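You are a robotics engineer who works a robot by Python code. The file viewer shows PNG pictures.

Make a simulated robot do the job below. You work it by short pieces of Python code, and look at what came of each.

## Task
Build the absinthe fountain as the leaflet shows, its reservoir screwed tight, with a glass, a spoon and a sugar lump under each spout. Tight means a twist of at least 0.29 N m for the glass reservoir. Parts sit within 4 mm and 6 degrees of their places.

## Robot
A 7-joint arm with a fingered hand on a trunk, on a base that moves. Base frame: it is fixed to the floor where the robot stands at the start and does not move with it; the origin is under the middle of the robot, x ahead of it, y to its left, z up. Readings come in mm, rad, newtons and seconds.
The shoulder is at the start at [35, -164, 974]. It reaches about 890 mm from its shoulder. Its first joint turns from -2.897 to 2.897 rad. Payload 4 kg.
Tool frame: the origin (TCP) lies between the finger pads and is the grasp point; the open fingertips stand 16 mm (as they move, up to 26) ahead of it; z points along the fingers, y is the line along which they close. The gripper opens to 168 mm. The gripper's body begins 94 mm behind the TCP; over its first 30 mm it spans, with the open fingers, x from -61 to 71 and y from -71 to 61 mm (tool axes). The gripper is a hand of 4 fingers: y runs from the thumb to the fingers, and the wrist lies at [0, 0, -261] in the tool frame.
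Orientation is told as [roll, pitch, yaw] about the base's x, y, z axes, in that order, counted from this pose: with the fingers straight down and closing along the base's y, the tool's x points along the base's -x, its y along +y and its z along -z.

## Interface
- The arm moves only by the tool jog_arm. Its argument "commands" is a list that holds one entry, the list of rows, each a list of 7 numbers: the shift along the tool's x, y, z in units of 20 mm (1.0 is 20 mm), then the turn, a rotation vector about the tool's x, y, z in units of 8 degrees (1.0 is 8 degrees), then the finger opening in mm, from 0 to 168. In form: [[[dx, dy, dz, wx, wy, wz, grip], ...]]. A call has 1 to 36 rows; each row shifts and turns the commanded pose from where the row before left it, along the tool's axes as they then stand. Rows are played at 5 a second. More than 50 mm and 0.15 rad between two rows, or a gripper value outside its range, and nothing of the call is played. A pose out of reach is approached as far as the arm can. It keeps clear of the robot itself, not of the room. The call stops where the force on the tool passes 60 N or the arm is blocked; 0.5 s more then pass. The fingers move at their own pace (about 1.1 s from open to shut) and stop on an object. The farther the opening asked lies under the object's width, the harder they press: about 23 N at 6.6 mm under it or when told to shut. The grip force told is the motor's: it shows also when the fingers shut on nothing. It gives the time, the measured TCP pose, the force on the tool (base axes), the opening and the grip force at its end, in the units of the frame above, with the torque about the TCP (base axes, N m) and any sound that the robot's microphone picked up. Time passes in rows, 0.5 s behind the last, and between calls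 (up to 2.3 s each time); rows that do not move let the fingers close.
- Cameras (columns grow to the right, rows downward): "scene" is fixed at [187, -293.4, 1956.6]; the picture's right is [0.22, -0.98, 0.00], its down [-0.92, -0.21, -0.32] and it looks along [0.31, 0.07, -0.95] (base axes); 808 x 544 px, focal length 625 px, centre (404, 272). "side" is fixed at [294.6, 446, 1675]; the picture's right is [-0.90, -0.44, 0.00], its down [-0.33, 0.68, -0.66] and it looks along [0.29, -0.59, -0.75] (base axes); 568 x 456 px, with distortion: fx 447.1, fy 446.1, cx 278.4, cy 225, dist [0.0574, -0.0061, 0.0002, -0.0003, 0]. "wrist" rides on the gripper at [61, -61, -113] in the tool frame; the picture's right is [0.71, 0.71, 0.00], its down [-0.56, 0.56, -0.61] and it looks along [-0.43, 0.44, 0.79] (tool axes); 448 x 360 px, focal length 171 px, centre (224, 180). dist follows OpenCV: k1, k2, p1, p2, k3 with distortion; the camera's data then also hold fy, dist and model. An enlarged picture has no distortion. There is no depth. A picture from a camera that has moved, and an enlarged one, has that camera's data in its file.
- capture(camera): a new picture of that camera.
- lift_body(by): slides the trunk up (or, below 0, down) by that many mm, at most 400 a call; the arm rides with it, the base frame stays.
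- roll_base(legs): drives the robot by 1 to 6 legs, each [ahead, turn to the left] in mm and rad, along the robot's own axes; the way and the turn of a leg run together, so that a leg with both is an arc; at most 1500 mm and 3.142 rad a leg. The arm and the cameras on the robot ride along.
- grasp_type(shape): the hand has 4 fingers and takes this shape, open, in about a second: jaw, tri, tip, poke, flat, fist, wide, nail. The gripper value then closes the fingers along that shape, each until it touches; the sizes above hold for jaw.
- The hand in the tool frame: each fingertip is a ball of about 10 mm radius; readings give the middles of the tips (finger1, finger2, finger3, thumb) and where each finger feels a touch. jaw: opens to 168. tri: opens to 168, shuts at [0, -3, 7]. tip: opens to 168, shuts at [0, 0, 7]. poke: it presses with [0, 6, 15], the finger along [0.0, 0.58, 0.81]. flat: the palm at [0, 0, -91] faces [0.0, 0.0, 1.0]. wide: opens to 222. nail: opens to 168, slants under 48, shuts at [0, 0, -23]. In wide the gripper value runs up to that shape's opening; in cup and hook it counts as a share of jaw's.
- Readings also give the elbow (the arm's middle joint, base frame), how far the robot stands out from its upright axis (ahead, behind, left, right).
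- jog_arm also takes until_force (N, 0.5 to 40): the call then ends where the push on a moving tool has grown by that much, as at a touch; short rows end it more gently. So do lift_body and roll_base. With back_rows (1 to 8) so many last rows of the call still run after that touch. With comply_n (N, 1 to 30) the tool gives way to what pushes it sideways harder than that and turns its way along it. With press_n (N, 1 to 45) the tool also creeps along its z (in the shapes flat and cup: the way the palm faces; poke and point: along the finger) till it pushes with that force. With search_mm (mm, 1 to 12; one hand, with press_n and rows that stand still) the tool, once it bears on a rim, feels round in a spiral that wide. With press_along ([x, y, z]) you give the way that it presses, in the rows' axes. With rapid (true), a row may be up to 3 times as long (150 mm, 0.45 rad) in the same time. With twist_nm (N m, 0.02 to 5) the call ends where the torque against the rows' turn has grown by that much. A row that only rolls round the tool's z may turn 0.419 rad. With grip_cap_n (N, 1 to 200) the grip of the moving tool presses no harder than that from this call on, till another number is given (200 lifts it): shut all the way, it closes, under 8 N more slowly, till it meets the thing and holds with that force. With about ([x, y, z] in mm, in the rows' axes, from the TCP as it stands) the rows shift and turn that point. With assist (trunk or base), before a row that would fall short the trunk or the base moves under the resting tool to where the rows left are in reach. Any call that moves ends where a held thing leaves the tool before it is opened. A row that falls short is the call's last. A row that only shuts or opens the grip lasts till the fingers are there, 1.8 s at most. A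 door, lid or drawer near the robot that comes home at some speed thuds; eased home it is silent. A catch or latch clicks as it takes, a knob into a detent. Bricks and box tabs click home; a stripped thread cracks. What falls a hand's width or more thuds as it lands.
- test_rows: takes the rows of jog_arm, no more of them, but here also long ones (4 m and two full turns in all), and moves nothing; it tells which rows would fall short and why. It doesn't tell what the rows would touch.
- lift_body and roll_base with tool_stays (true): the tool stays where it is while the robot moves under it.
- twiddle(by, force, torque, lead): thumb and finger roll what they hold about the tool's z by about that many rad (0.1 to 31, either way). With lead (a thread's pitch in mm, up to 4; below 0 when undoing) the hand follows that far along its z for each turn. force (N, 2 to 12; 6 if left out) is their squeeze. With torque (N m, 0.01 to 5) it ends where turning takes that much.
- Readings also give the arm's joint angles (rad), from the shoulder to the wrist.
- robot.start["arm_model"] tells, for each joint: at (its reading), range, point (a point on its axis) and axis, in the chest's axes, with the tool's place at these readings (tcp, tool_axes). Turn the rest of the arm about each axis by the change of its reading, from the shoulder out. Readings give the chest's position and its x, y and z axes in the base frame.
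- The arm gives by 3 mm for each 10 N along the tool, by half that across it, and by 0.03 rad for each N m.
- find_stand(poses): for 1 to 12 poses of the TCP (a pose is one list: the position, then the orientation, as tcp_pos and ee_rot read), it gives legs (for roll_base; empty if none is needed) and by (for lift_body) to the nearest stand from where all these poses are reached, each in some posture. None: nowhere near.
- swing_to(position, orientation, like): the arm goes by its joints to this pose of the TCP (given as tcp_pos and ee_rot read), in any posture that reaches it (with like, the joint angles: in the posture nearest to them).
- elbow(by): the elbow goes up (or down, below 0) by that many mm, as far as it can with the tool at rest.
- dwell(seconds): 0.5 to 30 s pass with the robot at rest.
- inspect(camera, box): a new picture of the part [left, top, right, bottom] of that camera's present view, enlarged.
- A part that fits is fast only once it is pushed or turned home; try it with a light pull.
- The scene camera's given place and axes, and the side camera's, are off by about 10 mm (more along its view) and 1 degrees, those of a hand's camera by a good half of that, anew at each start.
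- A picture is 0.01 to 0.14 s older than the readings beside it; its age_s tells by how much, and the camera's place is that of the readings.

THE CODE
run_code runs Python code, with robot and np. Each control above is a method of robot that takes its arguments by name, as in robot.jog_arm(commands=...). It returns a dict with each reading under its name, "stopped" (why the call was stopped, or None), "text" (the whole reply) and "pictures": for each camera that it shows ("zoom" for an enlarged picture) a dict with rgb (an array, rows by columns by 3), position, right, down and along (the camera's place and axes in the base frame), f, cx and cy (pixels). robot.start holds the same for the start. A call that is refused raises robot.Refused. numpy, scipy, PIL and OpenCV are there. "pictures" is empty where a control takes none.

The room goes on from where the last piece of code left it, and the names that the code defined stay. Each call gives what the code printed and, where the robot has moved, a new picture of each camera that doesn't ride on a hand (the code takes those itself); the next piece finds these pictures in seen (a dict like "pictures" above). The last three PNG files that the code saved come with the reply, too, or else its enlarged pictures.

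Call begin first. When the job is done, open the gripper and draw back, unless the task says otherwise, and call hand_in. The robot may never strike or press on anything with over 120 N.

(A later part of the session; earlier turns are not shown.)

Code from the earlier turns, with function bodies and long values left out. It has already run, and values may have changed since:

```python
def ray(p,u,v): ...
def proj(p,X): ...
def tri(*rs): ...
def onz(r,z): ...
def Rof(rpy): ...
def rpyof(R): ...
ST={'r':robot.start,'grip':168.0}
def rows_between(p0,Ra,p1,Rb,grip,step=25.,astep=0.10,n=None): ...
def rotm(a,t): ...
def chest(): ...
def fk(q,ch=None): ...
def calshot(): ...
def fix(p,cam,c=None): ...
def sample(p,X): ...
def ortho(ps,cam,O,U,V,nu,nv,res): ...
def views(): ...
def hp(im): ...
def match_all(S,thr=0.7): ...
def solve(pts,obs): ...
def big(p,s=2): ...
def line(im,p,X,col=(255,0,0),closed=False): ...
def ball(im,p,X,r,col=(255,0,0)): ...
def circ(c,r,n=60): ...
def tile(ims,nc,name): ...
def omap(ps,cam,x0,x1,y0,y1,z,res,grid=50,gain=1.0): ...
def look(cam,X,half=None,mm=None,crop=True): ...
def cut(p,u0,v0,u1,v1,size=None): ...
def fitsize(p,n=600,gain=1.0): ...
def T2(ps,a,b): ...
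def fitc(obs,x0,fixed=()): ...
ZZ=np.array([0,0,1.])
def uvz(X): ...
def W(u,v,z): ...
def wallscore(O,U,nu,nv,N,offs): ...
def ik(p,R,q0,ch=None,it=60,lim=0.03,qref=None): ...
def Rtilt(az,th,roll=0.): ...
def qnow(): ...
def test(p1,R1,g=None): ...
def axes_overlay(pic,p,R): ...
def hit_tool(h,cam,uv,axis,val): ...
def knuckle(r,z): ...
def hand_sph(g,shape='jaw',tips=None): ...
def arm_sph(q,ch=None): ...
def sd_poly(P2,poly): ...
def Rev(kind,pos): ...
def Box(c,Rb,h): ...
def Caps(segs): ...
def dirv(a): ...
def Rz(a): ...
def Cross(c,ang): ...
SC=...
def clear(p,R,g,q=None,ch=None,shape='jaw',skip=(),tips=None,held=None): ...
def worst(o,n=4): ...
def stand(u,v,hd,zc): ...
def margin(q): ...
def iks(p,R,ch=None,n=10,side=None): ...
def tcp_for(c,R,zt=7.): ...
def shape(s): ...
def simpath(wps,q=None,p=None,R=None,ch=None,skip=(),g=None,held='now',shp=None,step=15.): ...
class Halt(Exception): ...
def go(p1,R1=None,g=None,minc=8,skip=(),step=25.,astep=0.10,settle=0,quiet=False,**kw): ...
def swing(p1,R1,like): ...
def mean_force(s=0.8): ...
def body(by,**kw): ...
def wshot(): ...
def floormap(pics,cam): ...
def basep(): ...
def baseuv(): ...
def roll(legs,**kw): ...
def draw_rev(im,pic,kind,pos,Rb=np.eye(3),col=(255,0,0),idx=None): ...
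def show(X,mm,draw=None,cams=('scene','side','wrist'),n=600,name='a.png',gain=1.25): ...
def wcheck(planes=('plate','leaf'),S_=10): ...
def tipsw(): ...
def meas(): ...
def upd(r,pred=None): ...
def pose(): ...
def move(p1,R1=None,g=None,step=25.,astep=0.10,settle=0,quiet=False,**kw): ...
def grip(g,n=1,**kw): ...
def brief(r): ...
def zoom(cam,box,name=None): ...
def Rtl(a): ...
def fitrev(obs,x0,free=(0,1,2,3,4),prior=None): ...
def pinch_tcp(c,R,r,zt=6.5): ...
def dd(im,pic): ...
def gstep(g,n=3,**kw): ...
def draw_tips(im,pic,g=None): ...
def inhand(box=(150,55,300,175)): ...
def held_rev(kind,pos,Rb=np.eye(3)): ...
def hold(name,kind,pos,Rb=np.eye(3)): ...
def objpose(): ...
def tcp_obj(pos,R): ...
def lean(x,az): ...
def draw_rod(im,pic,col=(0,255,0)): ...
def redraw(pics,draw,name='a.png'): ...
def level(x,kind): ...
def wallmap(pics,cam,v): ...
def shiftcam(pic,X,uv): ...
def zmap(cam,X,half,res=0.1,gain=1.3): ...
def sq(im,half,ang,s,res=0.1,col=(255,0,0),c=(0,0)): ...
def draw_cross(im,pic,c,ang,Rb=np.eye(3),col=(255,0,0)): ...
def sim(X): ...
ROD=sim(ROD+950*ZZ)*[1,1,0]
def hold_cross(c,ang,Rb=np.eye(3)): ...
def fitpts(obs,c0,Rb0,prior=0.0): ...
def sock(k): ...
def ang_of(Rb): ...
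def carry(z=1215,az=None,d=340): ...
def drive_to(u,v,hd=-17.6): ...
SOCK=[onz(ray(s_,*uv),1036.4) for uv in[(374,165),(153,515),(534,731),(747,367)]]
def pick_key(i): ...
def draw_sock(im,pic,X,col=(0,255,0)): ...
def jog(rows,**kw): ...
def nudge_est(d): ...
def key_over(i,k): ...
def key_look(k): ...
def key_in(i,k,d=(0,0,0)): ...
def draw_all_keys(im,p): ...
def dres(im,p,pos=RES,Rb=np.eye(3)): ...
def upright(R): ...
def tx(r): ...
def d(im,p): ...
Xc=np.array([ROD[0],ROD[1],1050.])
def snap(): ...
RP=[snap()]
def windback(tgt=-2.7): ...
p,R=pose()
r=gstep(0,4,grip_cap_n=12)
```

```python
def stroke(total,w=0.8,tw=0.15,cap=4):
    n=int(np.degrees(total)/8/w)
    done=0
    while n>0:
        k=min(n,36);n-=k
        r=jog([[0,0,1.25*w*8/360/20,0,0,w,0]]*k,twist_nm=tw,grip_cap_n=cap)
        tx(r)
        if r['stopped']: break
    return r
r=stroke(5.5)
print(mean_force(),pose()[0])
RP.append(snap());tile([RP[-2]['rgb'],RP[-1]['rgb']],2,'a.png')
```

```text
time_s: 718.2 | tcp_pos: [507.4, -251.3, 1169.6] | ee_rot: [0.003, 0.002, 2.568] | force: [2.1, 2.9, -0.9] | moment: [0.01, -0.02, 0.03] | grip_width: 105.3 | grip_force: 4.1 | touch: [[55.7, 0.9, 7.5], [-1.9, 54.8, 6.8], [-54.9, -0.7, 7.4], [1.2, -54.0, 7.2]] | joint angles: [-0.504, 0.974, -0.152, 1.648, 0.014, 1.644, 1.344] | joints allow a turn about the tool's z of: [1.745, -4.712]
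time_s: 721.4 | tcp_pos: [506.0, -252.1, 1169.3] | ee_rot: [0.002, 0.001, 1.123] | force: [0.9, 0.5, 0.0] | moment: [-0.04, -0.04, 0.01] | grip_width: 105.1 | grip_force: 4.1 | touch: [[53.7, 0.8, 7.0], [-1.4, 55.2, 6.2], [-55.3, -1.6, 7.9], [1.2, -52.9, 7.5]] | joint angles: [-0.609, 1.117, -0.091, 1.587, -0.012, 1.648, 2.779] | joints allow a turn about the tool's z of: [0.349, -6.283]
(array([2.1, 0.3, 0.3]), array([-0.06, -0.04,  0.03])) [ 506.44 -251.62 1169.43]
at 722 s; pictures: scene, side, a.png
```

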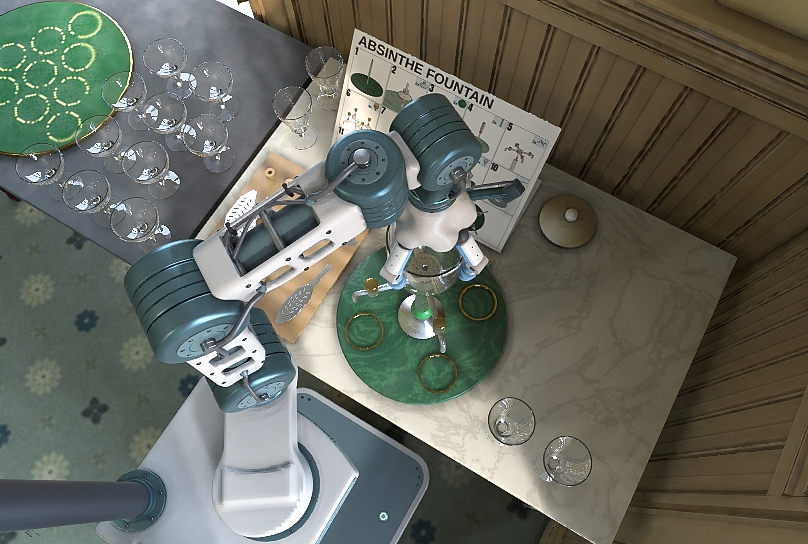

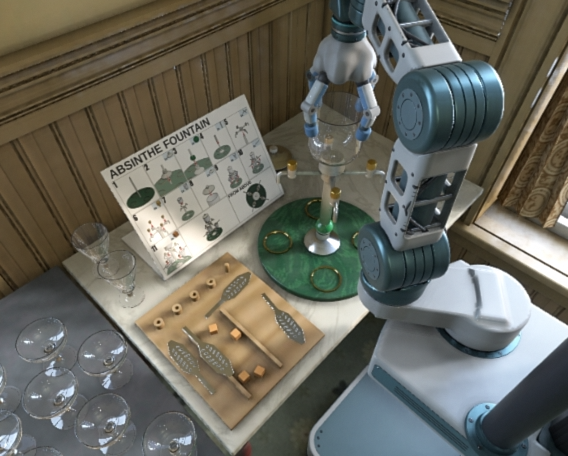

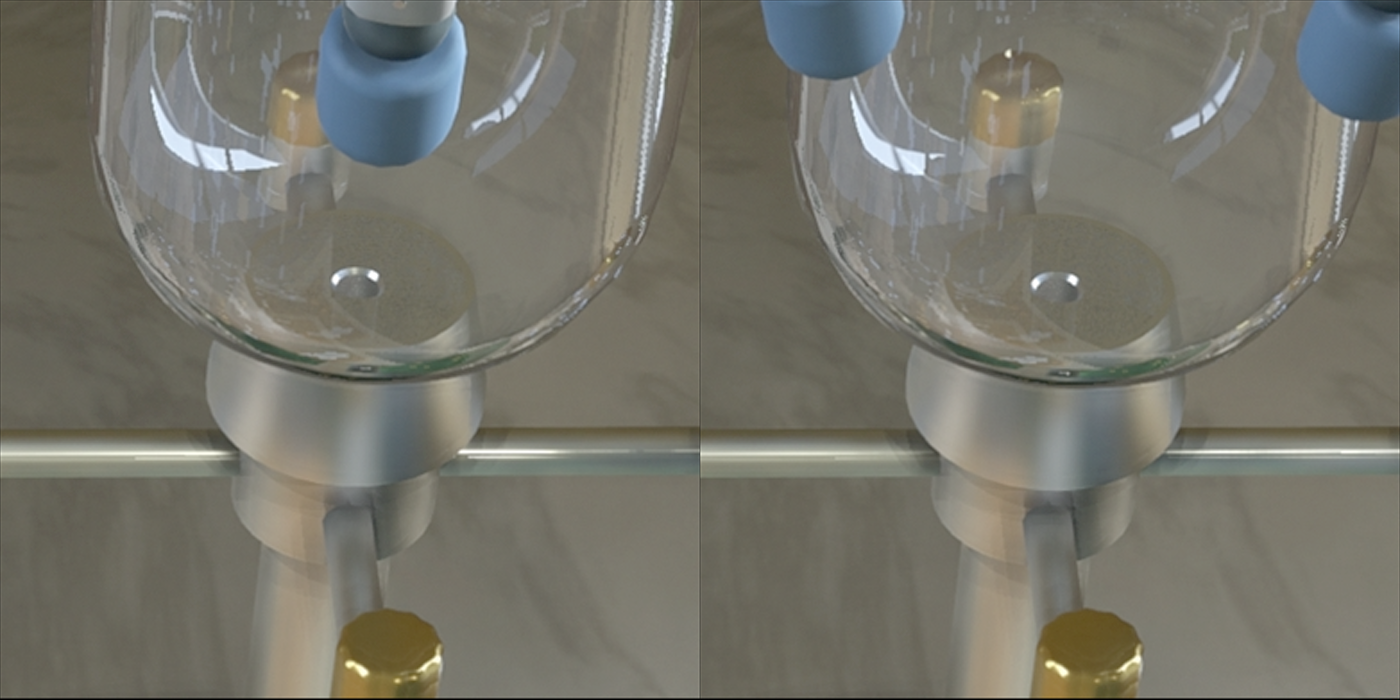

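```python
def cycle():
    r=windback(-3.0)
    p,R=pose()
    r=move([ROD[0]-0.2,ROD[1]-0.3,1168],upright(R),128,quiet=True)
    r=grip(0,4,grip_cap_n=4);r=grip(0,4);print('w',r['grip_width'],r['grip_force'],'j7',qnow()[6])
    r=stroke(5.6)
    print(mean_force(),pose()[0])
    RP.append(snap());tile([RP[-2]['rgb'],RP[-1]['rgb']],2,'a.png')
    return r
r=cycle()
```

```text
w 105.1 3.9 j7 -2.662
time_s: 738.6 | tcp_pos: [506.4, -251.0, 1167.5] | ee_rot: [0.0, 0.0, 2.888] | force: [1.6, 1.9, -0.2] | moment: [0.02, -0.02, -0.02] | grip_width: 105.5 | grip_force: 4.6 | touch: [[54.7, 1.0, 7.1], [-2.1, 54.5, 6.8], [-53.8, -0.4, 6.7], [0.9, -56.2, 7.1]] | joint angles: [-0.475, 0.937, -0.168, 1.669, -0.002, 1.641, 1.049] | joints allow a turn about the tool's z of: [2.094, -4.363]
time_s: 742.0 | tcp_pos: [506.4, -251.1, 1167.4] | ee_rot: [-0.003, 0.0, 1.321] | force: [2.3, 0.8, 0.2] | moment: [0.0, 0.0, 0.03] | grip_width: 105.5 | grip_force: 4.0 | touch: [[54.9, 0.4, 6.9], [-1.8, 55.3, 7.5], [-55.3, -1.2, 7.7], [1.3, -55.0, 7.0]] | joint angles: [-0.597, 1.096, -0.105, 1.606, 0.017, 1.639, 2.564] | joints allow a turn about the tool's z of: [0.524, -5.934]
(array([2.8, 2.2, 0.1]), array([0.02, 0.02, 0.  ])) [ 506.44 -250.63 1167.57]
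at 743 s; pictures: scene, side, a.png
```

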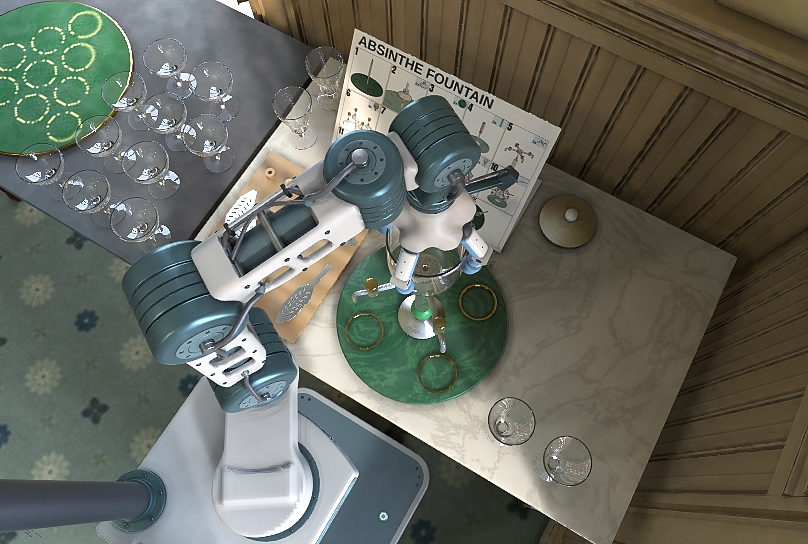

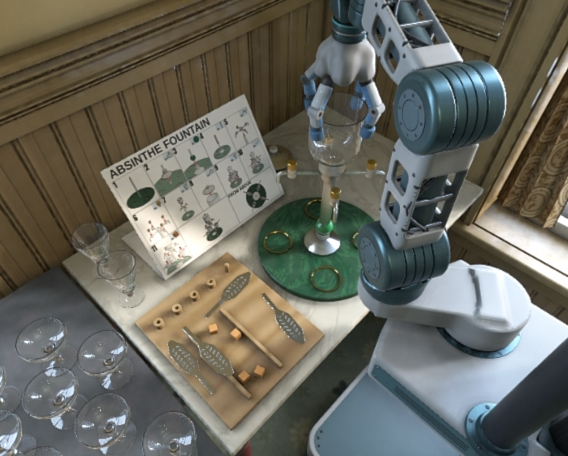

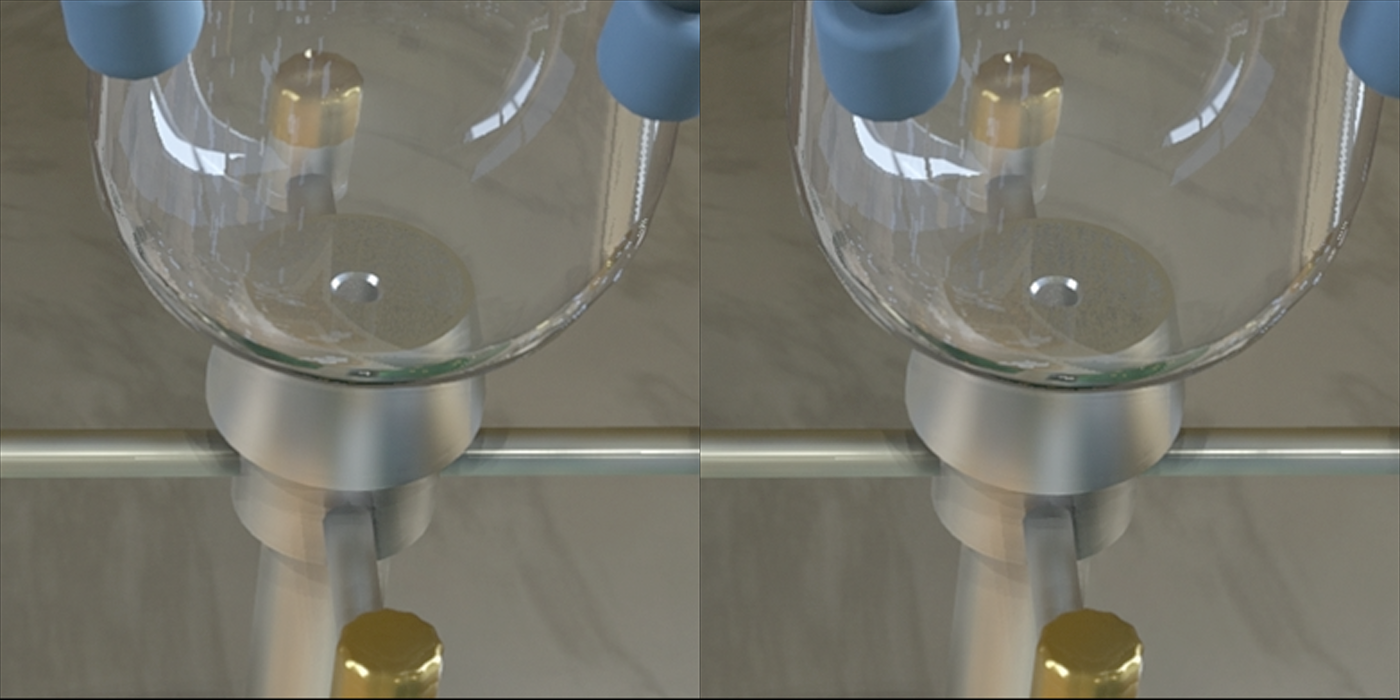

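```python
r=cycle()
```

```text
w 107.0 4.3 j7 -2.693
time_s: 758.9 | tcp_pos: [506.9, -250.6, 1167.7] | ee_rot: [-0.001, -0.003, 2.859] | force: [1.9, 3.9, -0.8] | moment: [-0.01, 0.0, 0.02] | grip_width: 107.0 | grip_force: 4.0 | touch: [[55.4, -1.6, 6.7], [1.5, 56.4, 7.3], [-56.4, 1.5, 6.5], [-1.0, -55.0, 6.9]] | joint angles: [-0.473, 0.927, -0.166, 1.669, 0.031, 1.641, 1.054] | joints allow a turn about the tool's z of: [2.094, -4.538]
time_s: 763.1 | tcp_pos: [506.9, -252.2, 1168.0] | ee_rot: [-0.001, -0.003, 1.298] | force: [0.9, 0.8, 0.4] | moment: [0.01, 0.03, -0.05] | grip_width: 107.5 | grip_force: 3.9 | touch: [[55.9, -0.8, 6.9], [0.3, 55.7, 6.7], [-56.1, 1.1, 7.5], [-2.0, -55.0, 7.2]] | joint angles: [-0.59, 1.082, -0.101, 1.602, 0.047, 1.641, 2.562] | joints allow a turn about the tool's z of: [0.524, -5.934]
(array([ 1.9,  0.9, -0.4]), array([-0.01,  0.02, -0.07])) [ 506.83 -251.74 1167.8 ]
at 764 s; pictures: scene, side, a.png
```

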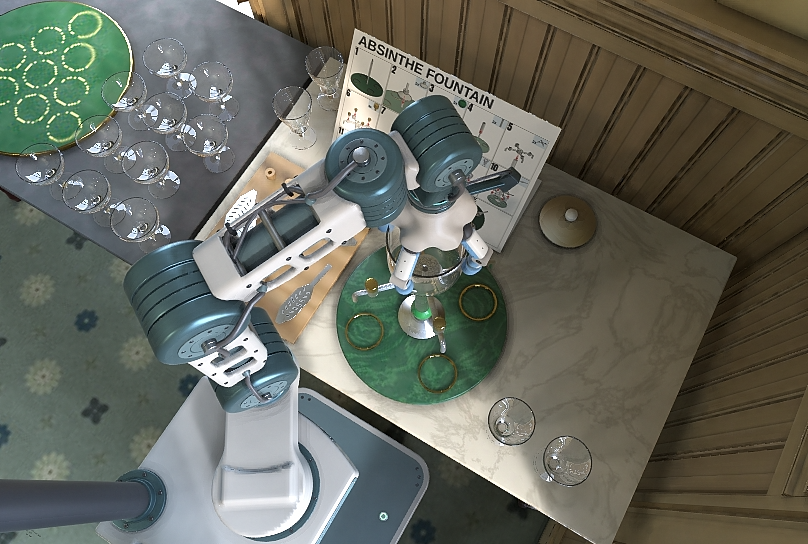

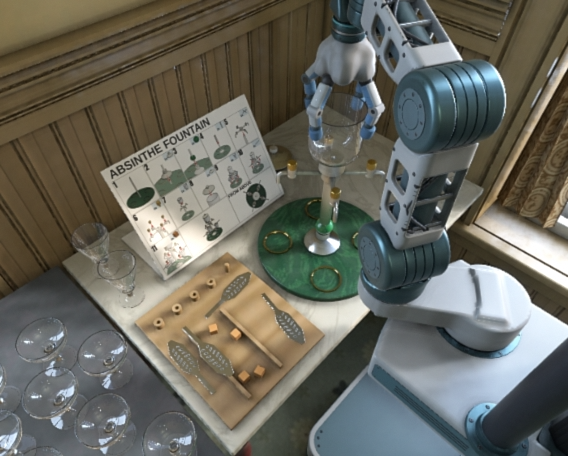

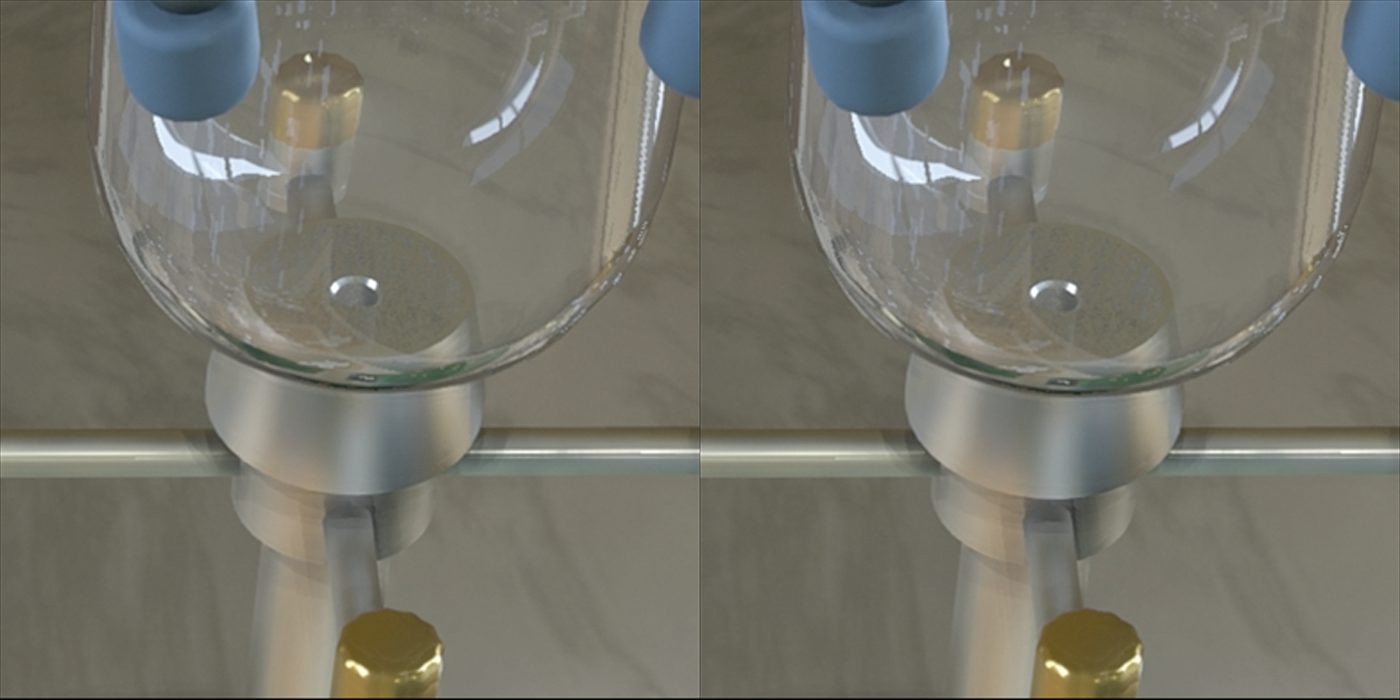

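```python
r=cycle()
```

```text
w 105.8 3.8 j7 -2.642
time_s: 780.1 | tcp_pos: [507.0, -250.5, 1166.3] | ee_rot: [0.005, 0.004, 3.046] | force: [-1.1, 0.1, 0.0] | moment: [-0.04, 0.04, -0.07] | grip_width: 104.0 | grip_force: 3.9 | touch: [[53.8, -0.3, 6.6], [-0.6, 54.2, 7.1], [-55.0, 0.2, 7.1], [-0.2, -53.8, 6.1]] | joint angles: [-0.48, 0.948, -0.168, 1.672, -0.024, 1.634, 0.908] | joints allow a turn about the tool's z of: [2.269, -4.363] | stopped in row 35: the torque grew by the amount asked; the commanded pose is now the measured one
(array([0.3, 0.8, 0.6]), array([-0.02,  0.04, -0.08])) [ 506.99 -250.45 1166.81]
at 781 s; pictures: scene, side, a.png
```

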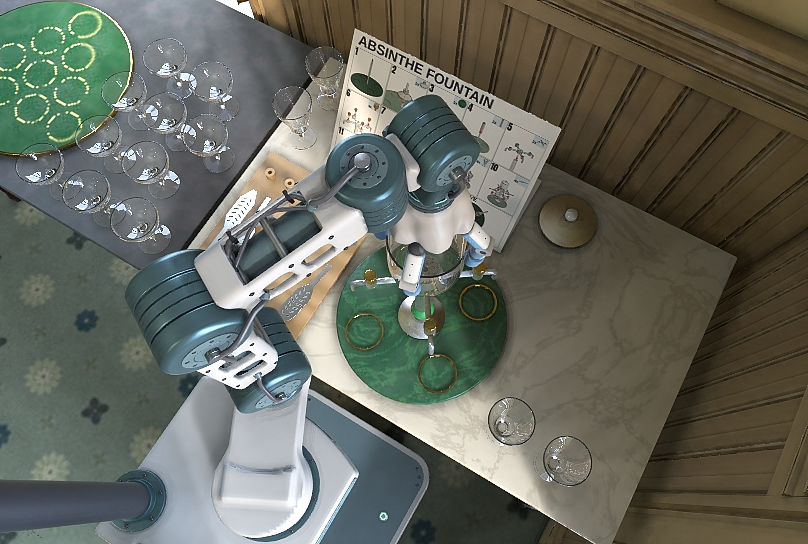

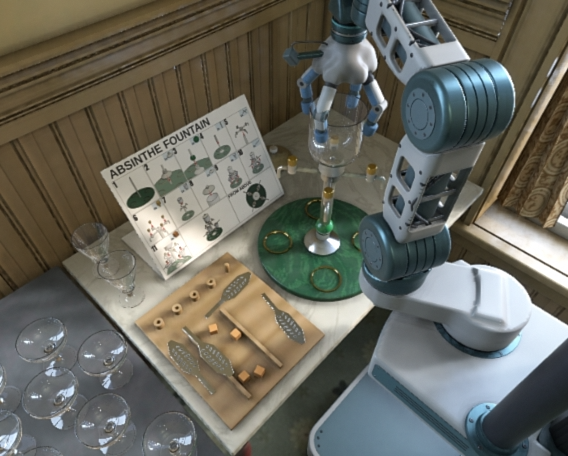

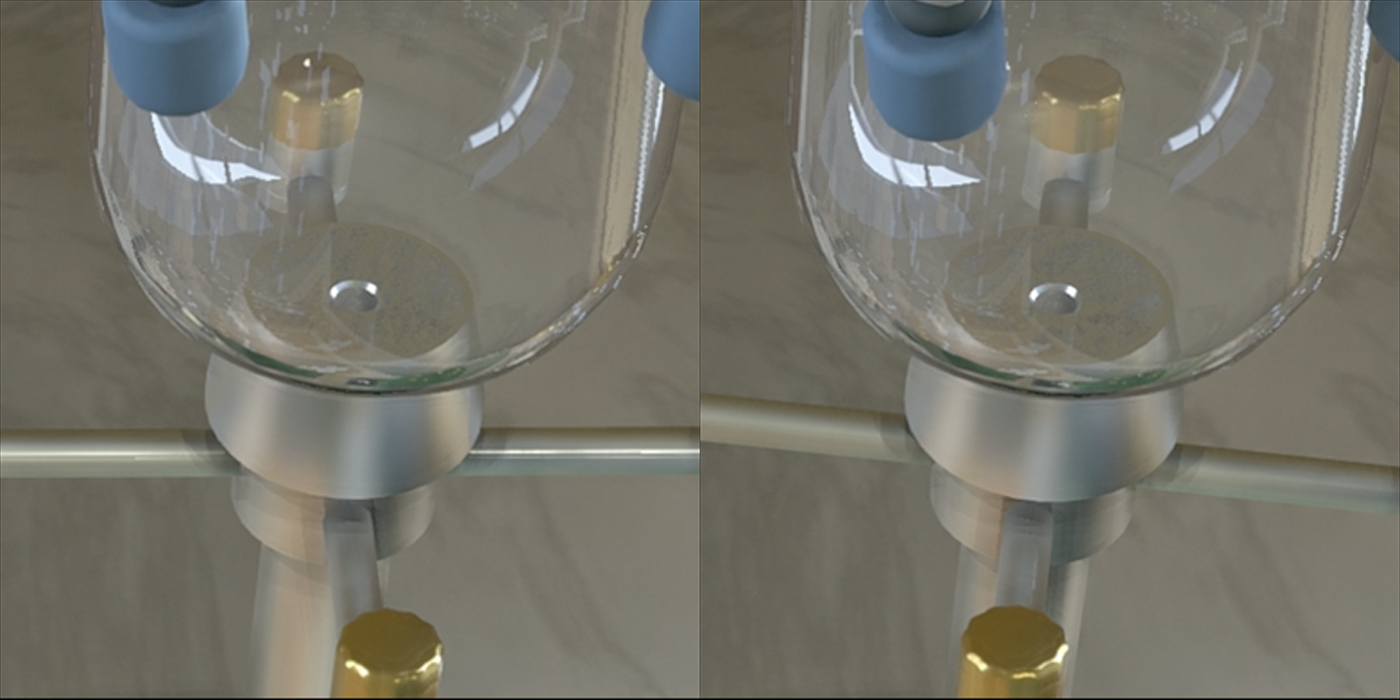

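```python
print(SOCK)
def mom(n=8):
    M=np.array([robot.dwell(seconds=0.5)['moment'] for i in range(n)]);return M.mean(0),M.std(0)
print(mom(10))
def d(im,p):
    draw_cross(im,p,ROD+ZZ*1012.6,27.4,col=(0,255,0));draw_cross(im,p,ROD+ZZ*1012.6,18,col=(255,0,0))
pics=show(ROD+ZZ*1030,125,d,cams=('scene','side','wrist'),n=660)
```

```text
[array([ 582.57, -211.51, 1036.4 ]), array([ 467.48, -175.71, 1036.4 ]), array([ 431.23, -289.18, 1036.4 ]), array([ 546.16, -326.45, 1036.4 ])]
(array([ 0.  ,  0.02, -0.07]), array([0.02, 0.02, 0.02]))
at 786 s; pictures: scene, side, a.png
```

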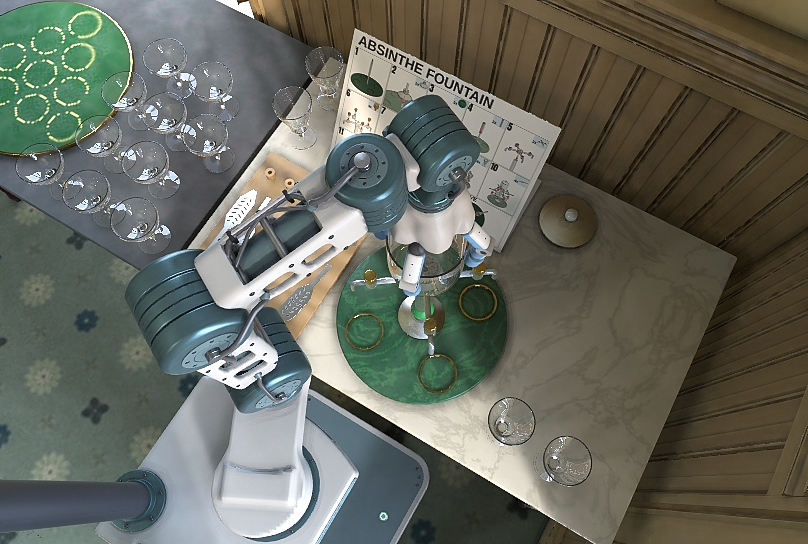

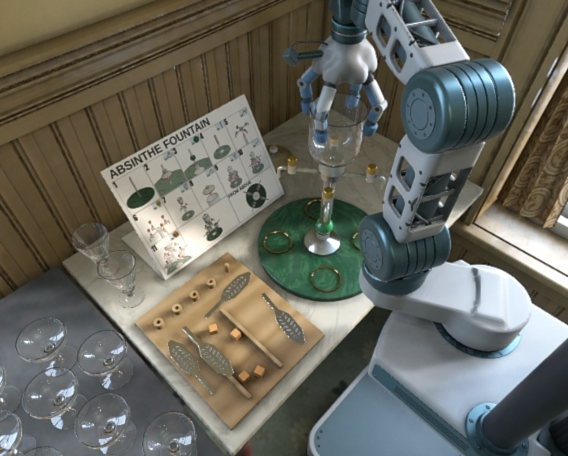

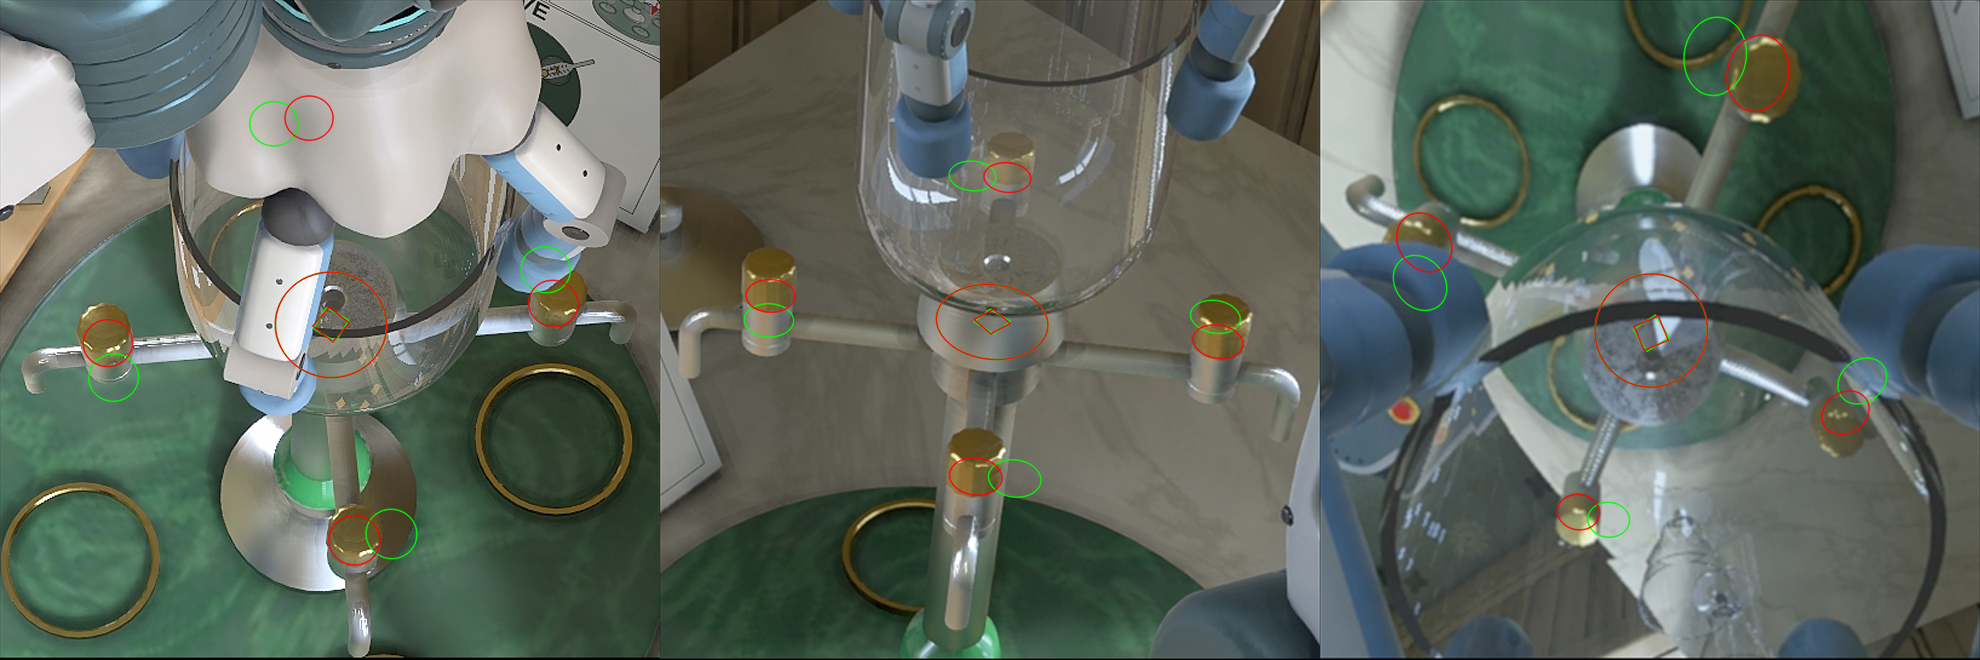

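```python
def keyx(pic):
    im=pic['rgb'][610:698].astype(float)
    m=(im[...,0]-im[...,2]>55)&(im[...,1]-im[...,2]>35)
    m=m[30:80]
    cols=np.where(m.sum(0)>12)[0]
    return (cols.min()+cols.max())/2
def xang(pic=None):
    if pic is None: pic=snap()
    x=keyx(pic)
    A=np.linspace(5,50,181);us=[proj(pic,ROD+dirv(a+90)*84.8+ZZ*1045)[0][0] for a in A]
    return float(np.interp(x,us,A))
print([round(xang(p),2) for p in RP])
def yaw():
    return qyaw(meas()[1])
def qyaw(R): return np.degrees(np.arctan2(R[1,0],R[0,0]))
TH=[0.]
LOG=[]
def turn(deg,n=2,k=4,pr=True):
    r=jog([[0,0,0,0,0,deg/8/n,0]]*n);TH[0]+=deg
    Ms=[robot.dwell(seconds=0.5) for i in range(k)]
    M=np.mean([m['moment'] for m in Ms],0);F=np.mean([m['force'] for m in Ms],0)
    a=xang();LOG.append((TH[0],M[2],a))
    snd=[l for m in [r]+Ms for l in m['text'].split('\n') if 'sound' in l or 'heard' in l]
    if pr: print('th %.1f yaw %.1f Mz %.3f cross %.2f F'%(TH[0],yaw(),M[2],a),F,r['stopped'],snd)
    return M[2],a
r=grip(0,4,grip_cap_n=10)
turn(0)
for i in range(8): turn(-3)
```

```text
[26.98, 26.91, 26.98, 26.85, 26.91, 26.91, 17.06]
th 0.0 yaw -5.4 Mz -0.065 cross 17.19 F [ -2.42   0.35 -12.35] None []
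th -3.0 yaw -2.8 Mz -0.170 cross 17.89 F [ -3.     2.77 -12.95] None []
th -6.0 yaw 0.2 Mz -0.165 cross 18.15 F [ -0.8    3.67 -13.02] None []
th -9.0 yaw 3.5 Mz -0.158 cross 18.28 F [  0.35   1.85 -12.15] None []
th -12.0 yaw 6.1 Mz -0.117 cross 18.41 F [  0.93   1.2  -12.18] None []
th -15.0 yaw 9.2 Mz -0.135 cross 18.53 F [  0.38   3.2  -11.95] None []
th -18.0 yaw 12.2 Mz -0.115 cross 18.66 F [ -2.25   1.02 -12.43] None []
th -21.0 yaw 15.2 Mz -0.105 cross 18.79 F [ -2.2    1.75 -12.47] None []
th -24.0 yaw 18.3 Mz -0.103 cross 18.85 F [ -1.98   0.88 -12.2 ] None []
at 816 s; pictures: scene, side, 1007_zoom.png, 1013_zoom.png, 1019_zoom.png
```

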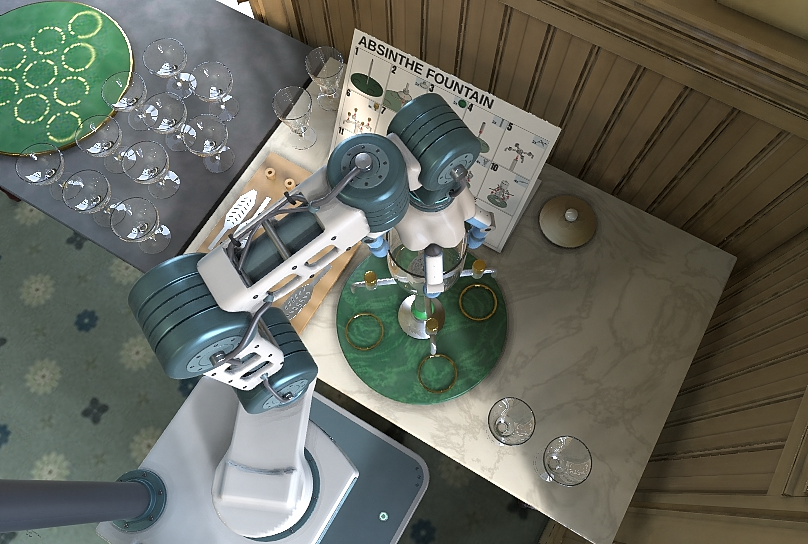

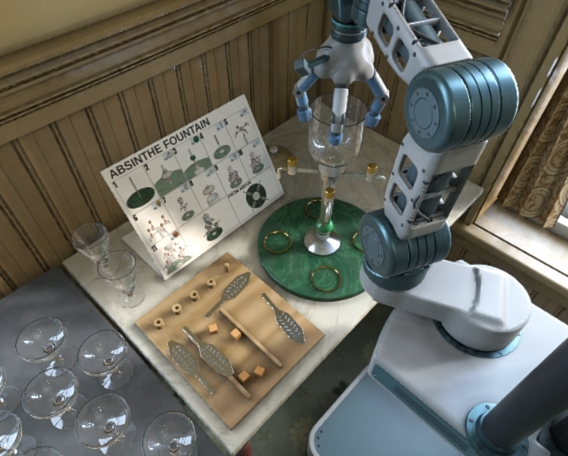

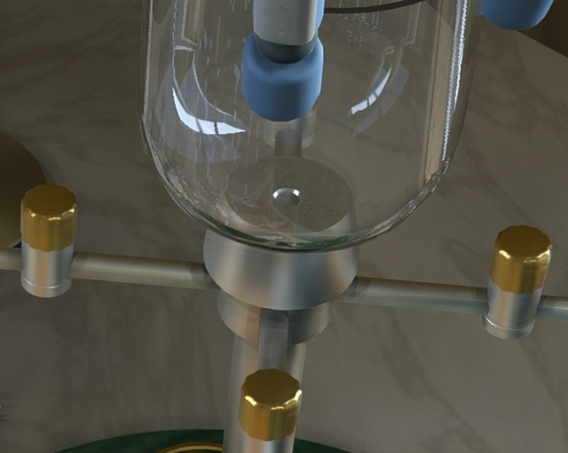

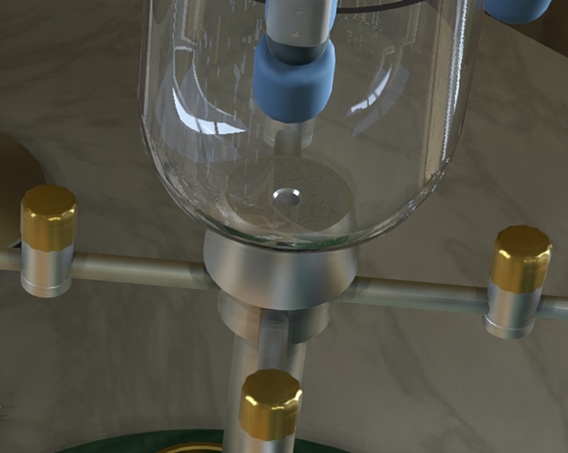

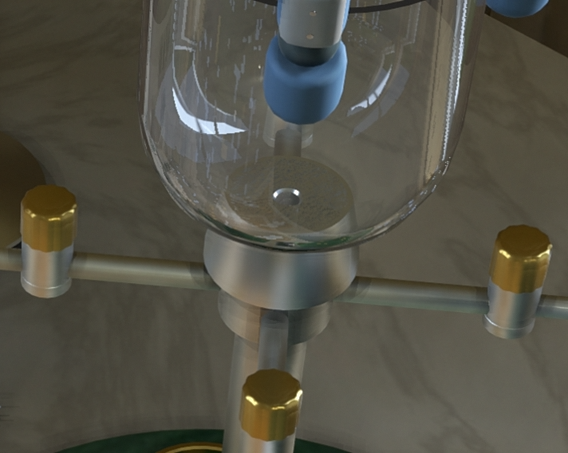

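```python
r=grip(122,2);r=grip(122,2)
print('free',mom(8))
p,R=pose()
r=move([ROD[0]-0.1,ROD[1]-0.1,1166.5],upright(R),122,quiet=True)
r=grip(0,4,grip_cap_n=8);r=grip(0,3)
turn(0)
for i in range(7): turn(-8,n=3,k=5)
RP.append(snap());tile([RP[-2]['rgb'],RP[-1]['rgb']],2,'a.png')
```

```text
free (array([-0.01,  0.01,  0.  ]), array([0.02, 0.01, 0.02]))
th -24.0 yaw 18.5 Mz 0.007 cross 18.92 F [-0.25  0.25  0.08] None []
th -32.0 yaw 26.4 Mz -0.046 cross 19.49 F [0.14 0.02 0.1 ] None []
th -40.0 yaw 34.5 Mz -0.040 cross 19.49 F [ 0.62 -0.48  0.62] None []
th -48.0 yaw 42.5 Mz -0.040 cross 20.13 F [ 0.3  -0.04  0.68] None []
th -56.0 yaw 50.4 Mz -0.028 cross 25.12 F [ 2.64  0.58 -0.18] None []
th -64.0 yaw 58.4 Mz -0.032 cross 28.84 F [ 3.04  0.96 -0.06] None []
th -72.0 yaw 66.7 Mz -0.050 cross 29.23 F [3.38 1.16 0.06] None []
th -80.0 yaw 74.6 Mz -0.034 cross 29.23 F [2.64 2.46 0.58] None []
at 855 s; pictures: scene, side, a.png
```

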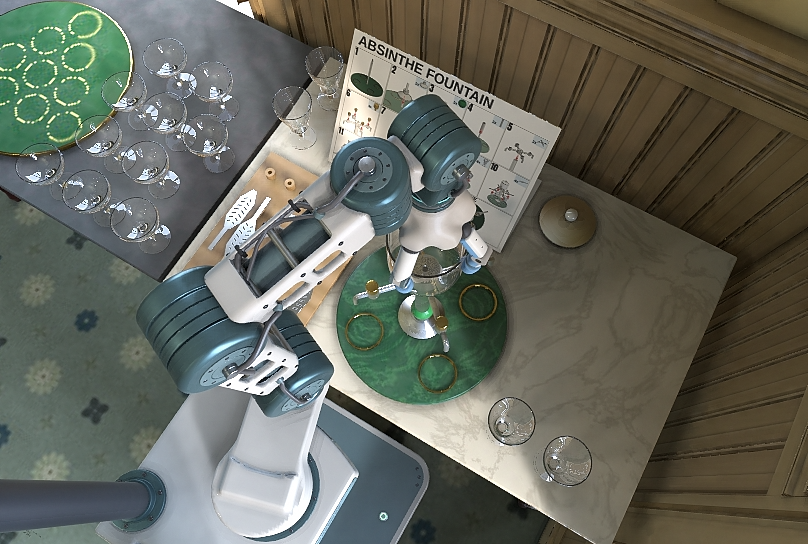

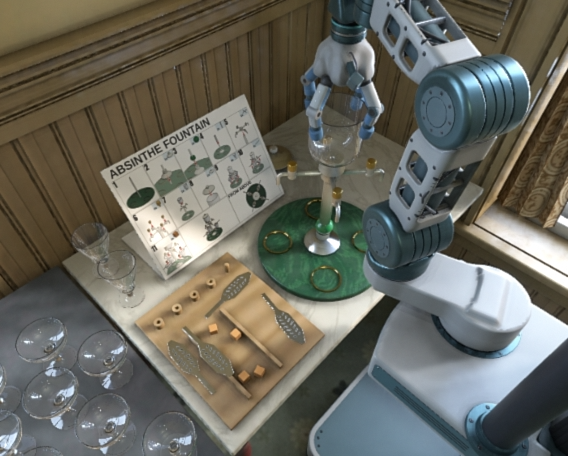

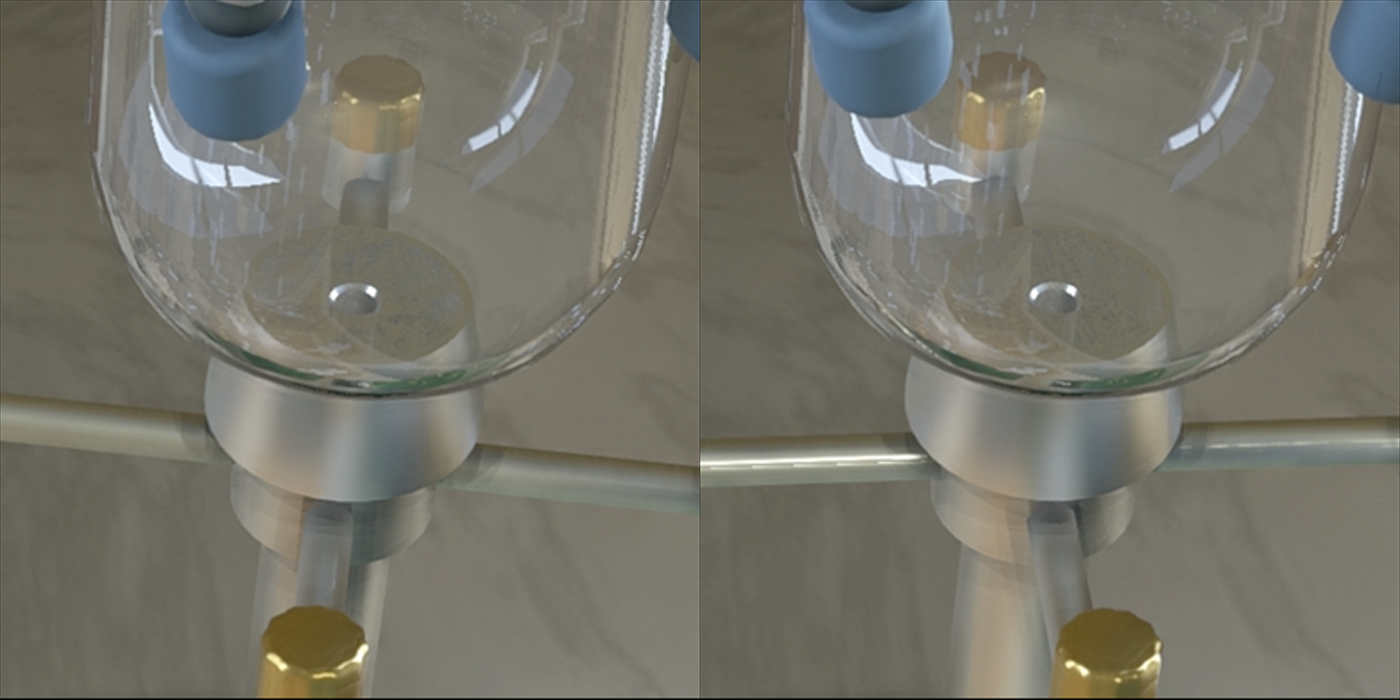

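```python
for i in range(14):
    m,a=turn(5,n=2,k=3)
    if m>0.16: break
RP.append(snap());tile([RP[-2]['rgb'],RP[-1]['rgb']],2,'a.png')
```

```text
th -75.0 yaw 69.8 Mz 0.027 cross 29.23 F [ 2.8   2.97 -0.57] None []
th -70.0 yaw 64.9 Mz 0.027 cross 29.23 F [2.63 0.8  0.  ] None []
th -65.0 yaw 59.8 Mz 0.037 cross 27.88 F [ 2.7  -0.1   0.17] None []
th -60.0 yaw 55.1 Mz 0.030 cross 25.44 F [2.6  1.17 0.13] None []
th -55.0 yaw 49.8 Mz 0.053 cross 21.73 F [ 2.87  0.63 -0.53] None []
th -50.0 yaw 44.8 Mz 0.063 cross 18.47 F [2.27 0.67 0.37] None []
th -45.0 yaw 39.6 Mz 0.023 cross 16.74 F [1.9  0.53 0.4 ] None []
th -40.0 yaw 34.8 Mz 0.047 cross 16.42 F [ 2.3  -0.13  0.3 ] None []
th -35.0 yaw 29.8 Mz 0.057 cross 16.22 F [2.2  0.63 0.4 ] None []
th -30.0 yaw 24.5 Mz 0.077 cross 16.09 F [ 2.33 -1.47 -0.  ] None []
th -25.0 yaw 19.7 Mz 0.110 cross 16.09 F [ 2.5 -1.6 -0.1] None []
th -20.0 yaw 14.6 Mz 0.127 cross 16.03 F [ 2.3  -0.07  0.43] None []
th -15.0 yaw 9.8 Mz 0.130 cross 15.96 F [-0.17 -2.57 -0.03] None []
th -10.0 yaw 5.0 Mz 0.187 cross 15.64 F [ 0.3  -3.3  -0.33] None []
at 890 s; pictures: scene, side, a.png
```

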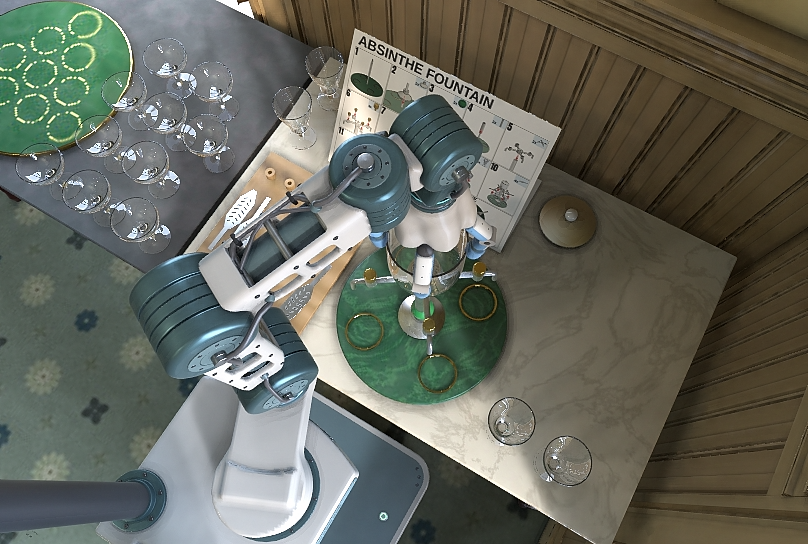

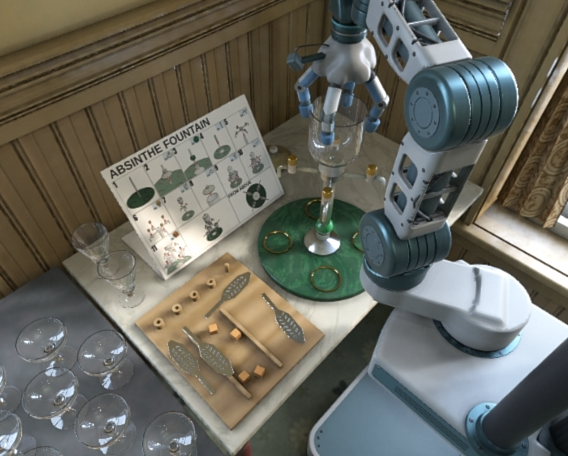

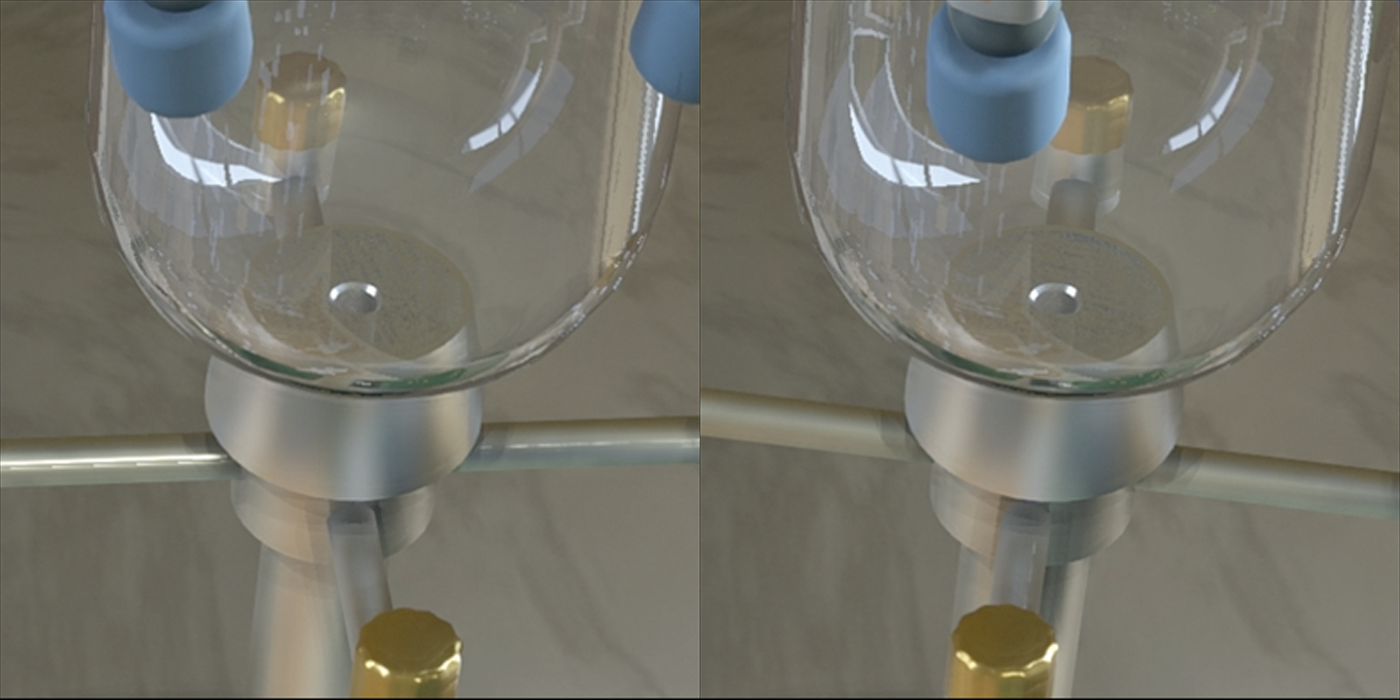

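```python
def setcross(a):
    SC['cross']=Cross(ROD+ZZ*1012.4,a)
    for k in range(4):
        c=ROD+dirv(a+90*k)*84.7;SC['key%d'%k]=Caps([(c+ZZ*1036,c+ZZ*1044,10)])
SC['res']=Rev('res',ROD+1034.6*ZZ);setcross(16.1)
SC.pop('rod',None)
p,R=pose()
def pushpose(arm,da,th,roll,r=112,z=1021):
    az=arm+da;Rp=Rtilt(arm+180,th,roll);c=ROD+dirv(az)*r+z*ZZ
    return c-Rp[:,2]*7,Rp
for arm in (16.1-180,16.1-90):
  for th in (15,25):
    for roll in (45,135,-45,-135):
        p0,R0_=pushpose(arm,-18,th,roll)
        top=np.r_[p0[:2]+dirv(arm)[:2]*20,1215]
        q,e,mn=simpath([(p+ZZ*50,R)],g=128)
        q,e1,mn=simpath([(top,R0_),(p0,R0_)],q=q,p=p+ZZ*50,R=R,g=0)
        p1,R1=pushpose(arm,3,th,roll)
        q2,e2,mn2=simpath([(p1,R1)],q=q,p=p0,R=R0_,g=0,skip=('cross','key0','key1','key2','key3'))
        print(arm,th,roll,'e %.3f %.3f'%(e1,e2),q2.round(2),worst(mn,2),worst(mn2,1))
```

```text
-163.9 15 45 e 0.197 0.269 [ 0.41 -1.48 -1.21  2.57  1.47  1.39 -1.79] [(-2.7, 'key2', 'dist2'), (5.2, 'cross', 'dist2')] [(25.5, 'res', 'knuckle2')]
-163.9 15 135 e 0.197 0.269 [ 0.41 -1.48 -1.21  2.57  1.47  1.39 -0.22] [(-2.7, 'key2', 'dist1'), (5.2, 'cross', 'dist1')] [(25.5, 'res', 'knuckle1')]
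-163.9 15 -45 e 0.204 0.312 [ 0.63 -1.98 -1.13  2.57  1.47  1.32  3.  ] [(-2.7, 'key2', 'dist3'), (5.2, 'cross', 'dist3')] [(25.5, 'res', 'knuckle3')]
-163.9 15 -135 e 0.197 0.269 [ 0.41 -1.49 -1.21  2.57  1.47  1.39  1.35] [(-16.8, 'res', 'cam'), (-2.7, 'key2', 'dist0')] [(-23.3, 'res', 'cam')]
-163.9 25 45 e 0.220 0.259 [ 0.38 -1.35 -1.35  2.57  1.47  1.37 -1.91] [(0.9, 'key2', 'dist2'), (6.8, 'cross', 'tip2')] [(33.5, 'res', 'knuckle2')]
-163.9 25 135 e 0.258 0.230 [-1.52  2.36  0.87  0.75  1.47  1.98 -2.15] [(0.9, 'key2', 'dist1'), (6.8, 'cross', 'tip1')] [(33.5, 'res', 'knuckle1')]
-163.9 25 -45 e 0.258 0.230 [-1.52  2.36  0.87  0.75  1.47  1.98  0.99] [(0.9, 'key2', 'dist3'), (6.8, 'cross', 'tip3')] [(33.5, 'res', 'knuckle3')]
-163.9 25 -135 e 0.258 0.230 [-1.52  2.36  0.87  0.75  1.47  1.98 -0.58] [(0.9, 'key2', 'dist0'), (6.8, 'cross', 'tip0')] [(4.2, 'res', 'cam')]
-73.9 15 45 e 0.057 0.000 [-0.33  0.78  0.67  1.11  1.43  1.7   1.44] [(-2.7, 'key3', 'dist2'), (5.2, 'cross', 'dist2')] [(25.5, 'res', 'knuckle2')]
-73.9 15 135 e 0.057 0.000 [-0.56  1.08  0.7   1.03  0.99  1.71 -2.9 ] [(-2.7, 'key3', 'dist1'), (5.2, 'cross', 'dist1')] [(25.5, 'res', 'knuckle1')]
-73.9 15 -45 e 0.057 0.000 [-0.33  0.78  0.67  1.11  1.43  1.7  -0.13] [(-2.7, 'key3', 'dist3'), (5.2, 'cross', 'dist3')] [(25.5, 'res', 'knuckle3')]
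-73.9 15 -135 e 0.057 0.000 [-0.33  0.78  0.67  1.11  1.43  1.7  -1.7 ] [(-16.8, 'res', 'cam'), (-2.7, 'key3', 'dist0')] [(-23.3, 'res', 'cam')]
-73.9 25 45 e 0.214 0.000 [0.11 0.25 0.63 1.25 1.36 1.82 1.58] [(0.9, 'key3', 'dist2'), (6.8, 'cross', 'tip2')] [(25.4, 'res', 'upper')]
-73.9 25 135 e 0.216 0.000 [-0.18  0.66  0.66  1.17  1.01  1.81 -2.9 ] [(0.9, 'key3', 'dist1'), (6.8, 'cross', 'tip1')] [(25.1, 'res', 'upper')]
-73.9 25 -45 e 0.219 0.000 [0.11 0.25 0.63 1.25 1.36 1.82 0.01] [(0.9, 'key3', 'dist3'), (6.8, 'cross', 'tip3')] [(25.4, 'res', 'upper')]
-73.9 25 -135 e 0.211 0.000 [ 0.11  0.25  0.63  1.25  1.36  1.82 -1.56] [(0.9, 'key3', 'dist0'), (6.8, 'cross', 'tip0')] [(4.2, 'res', 'cam')]
at 890 s; pictures: none, as the robot has not moved
```

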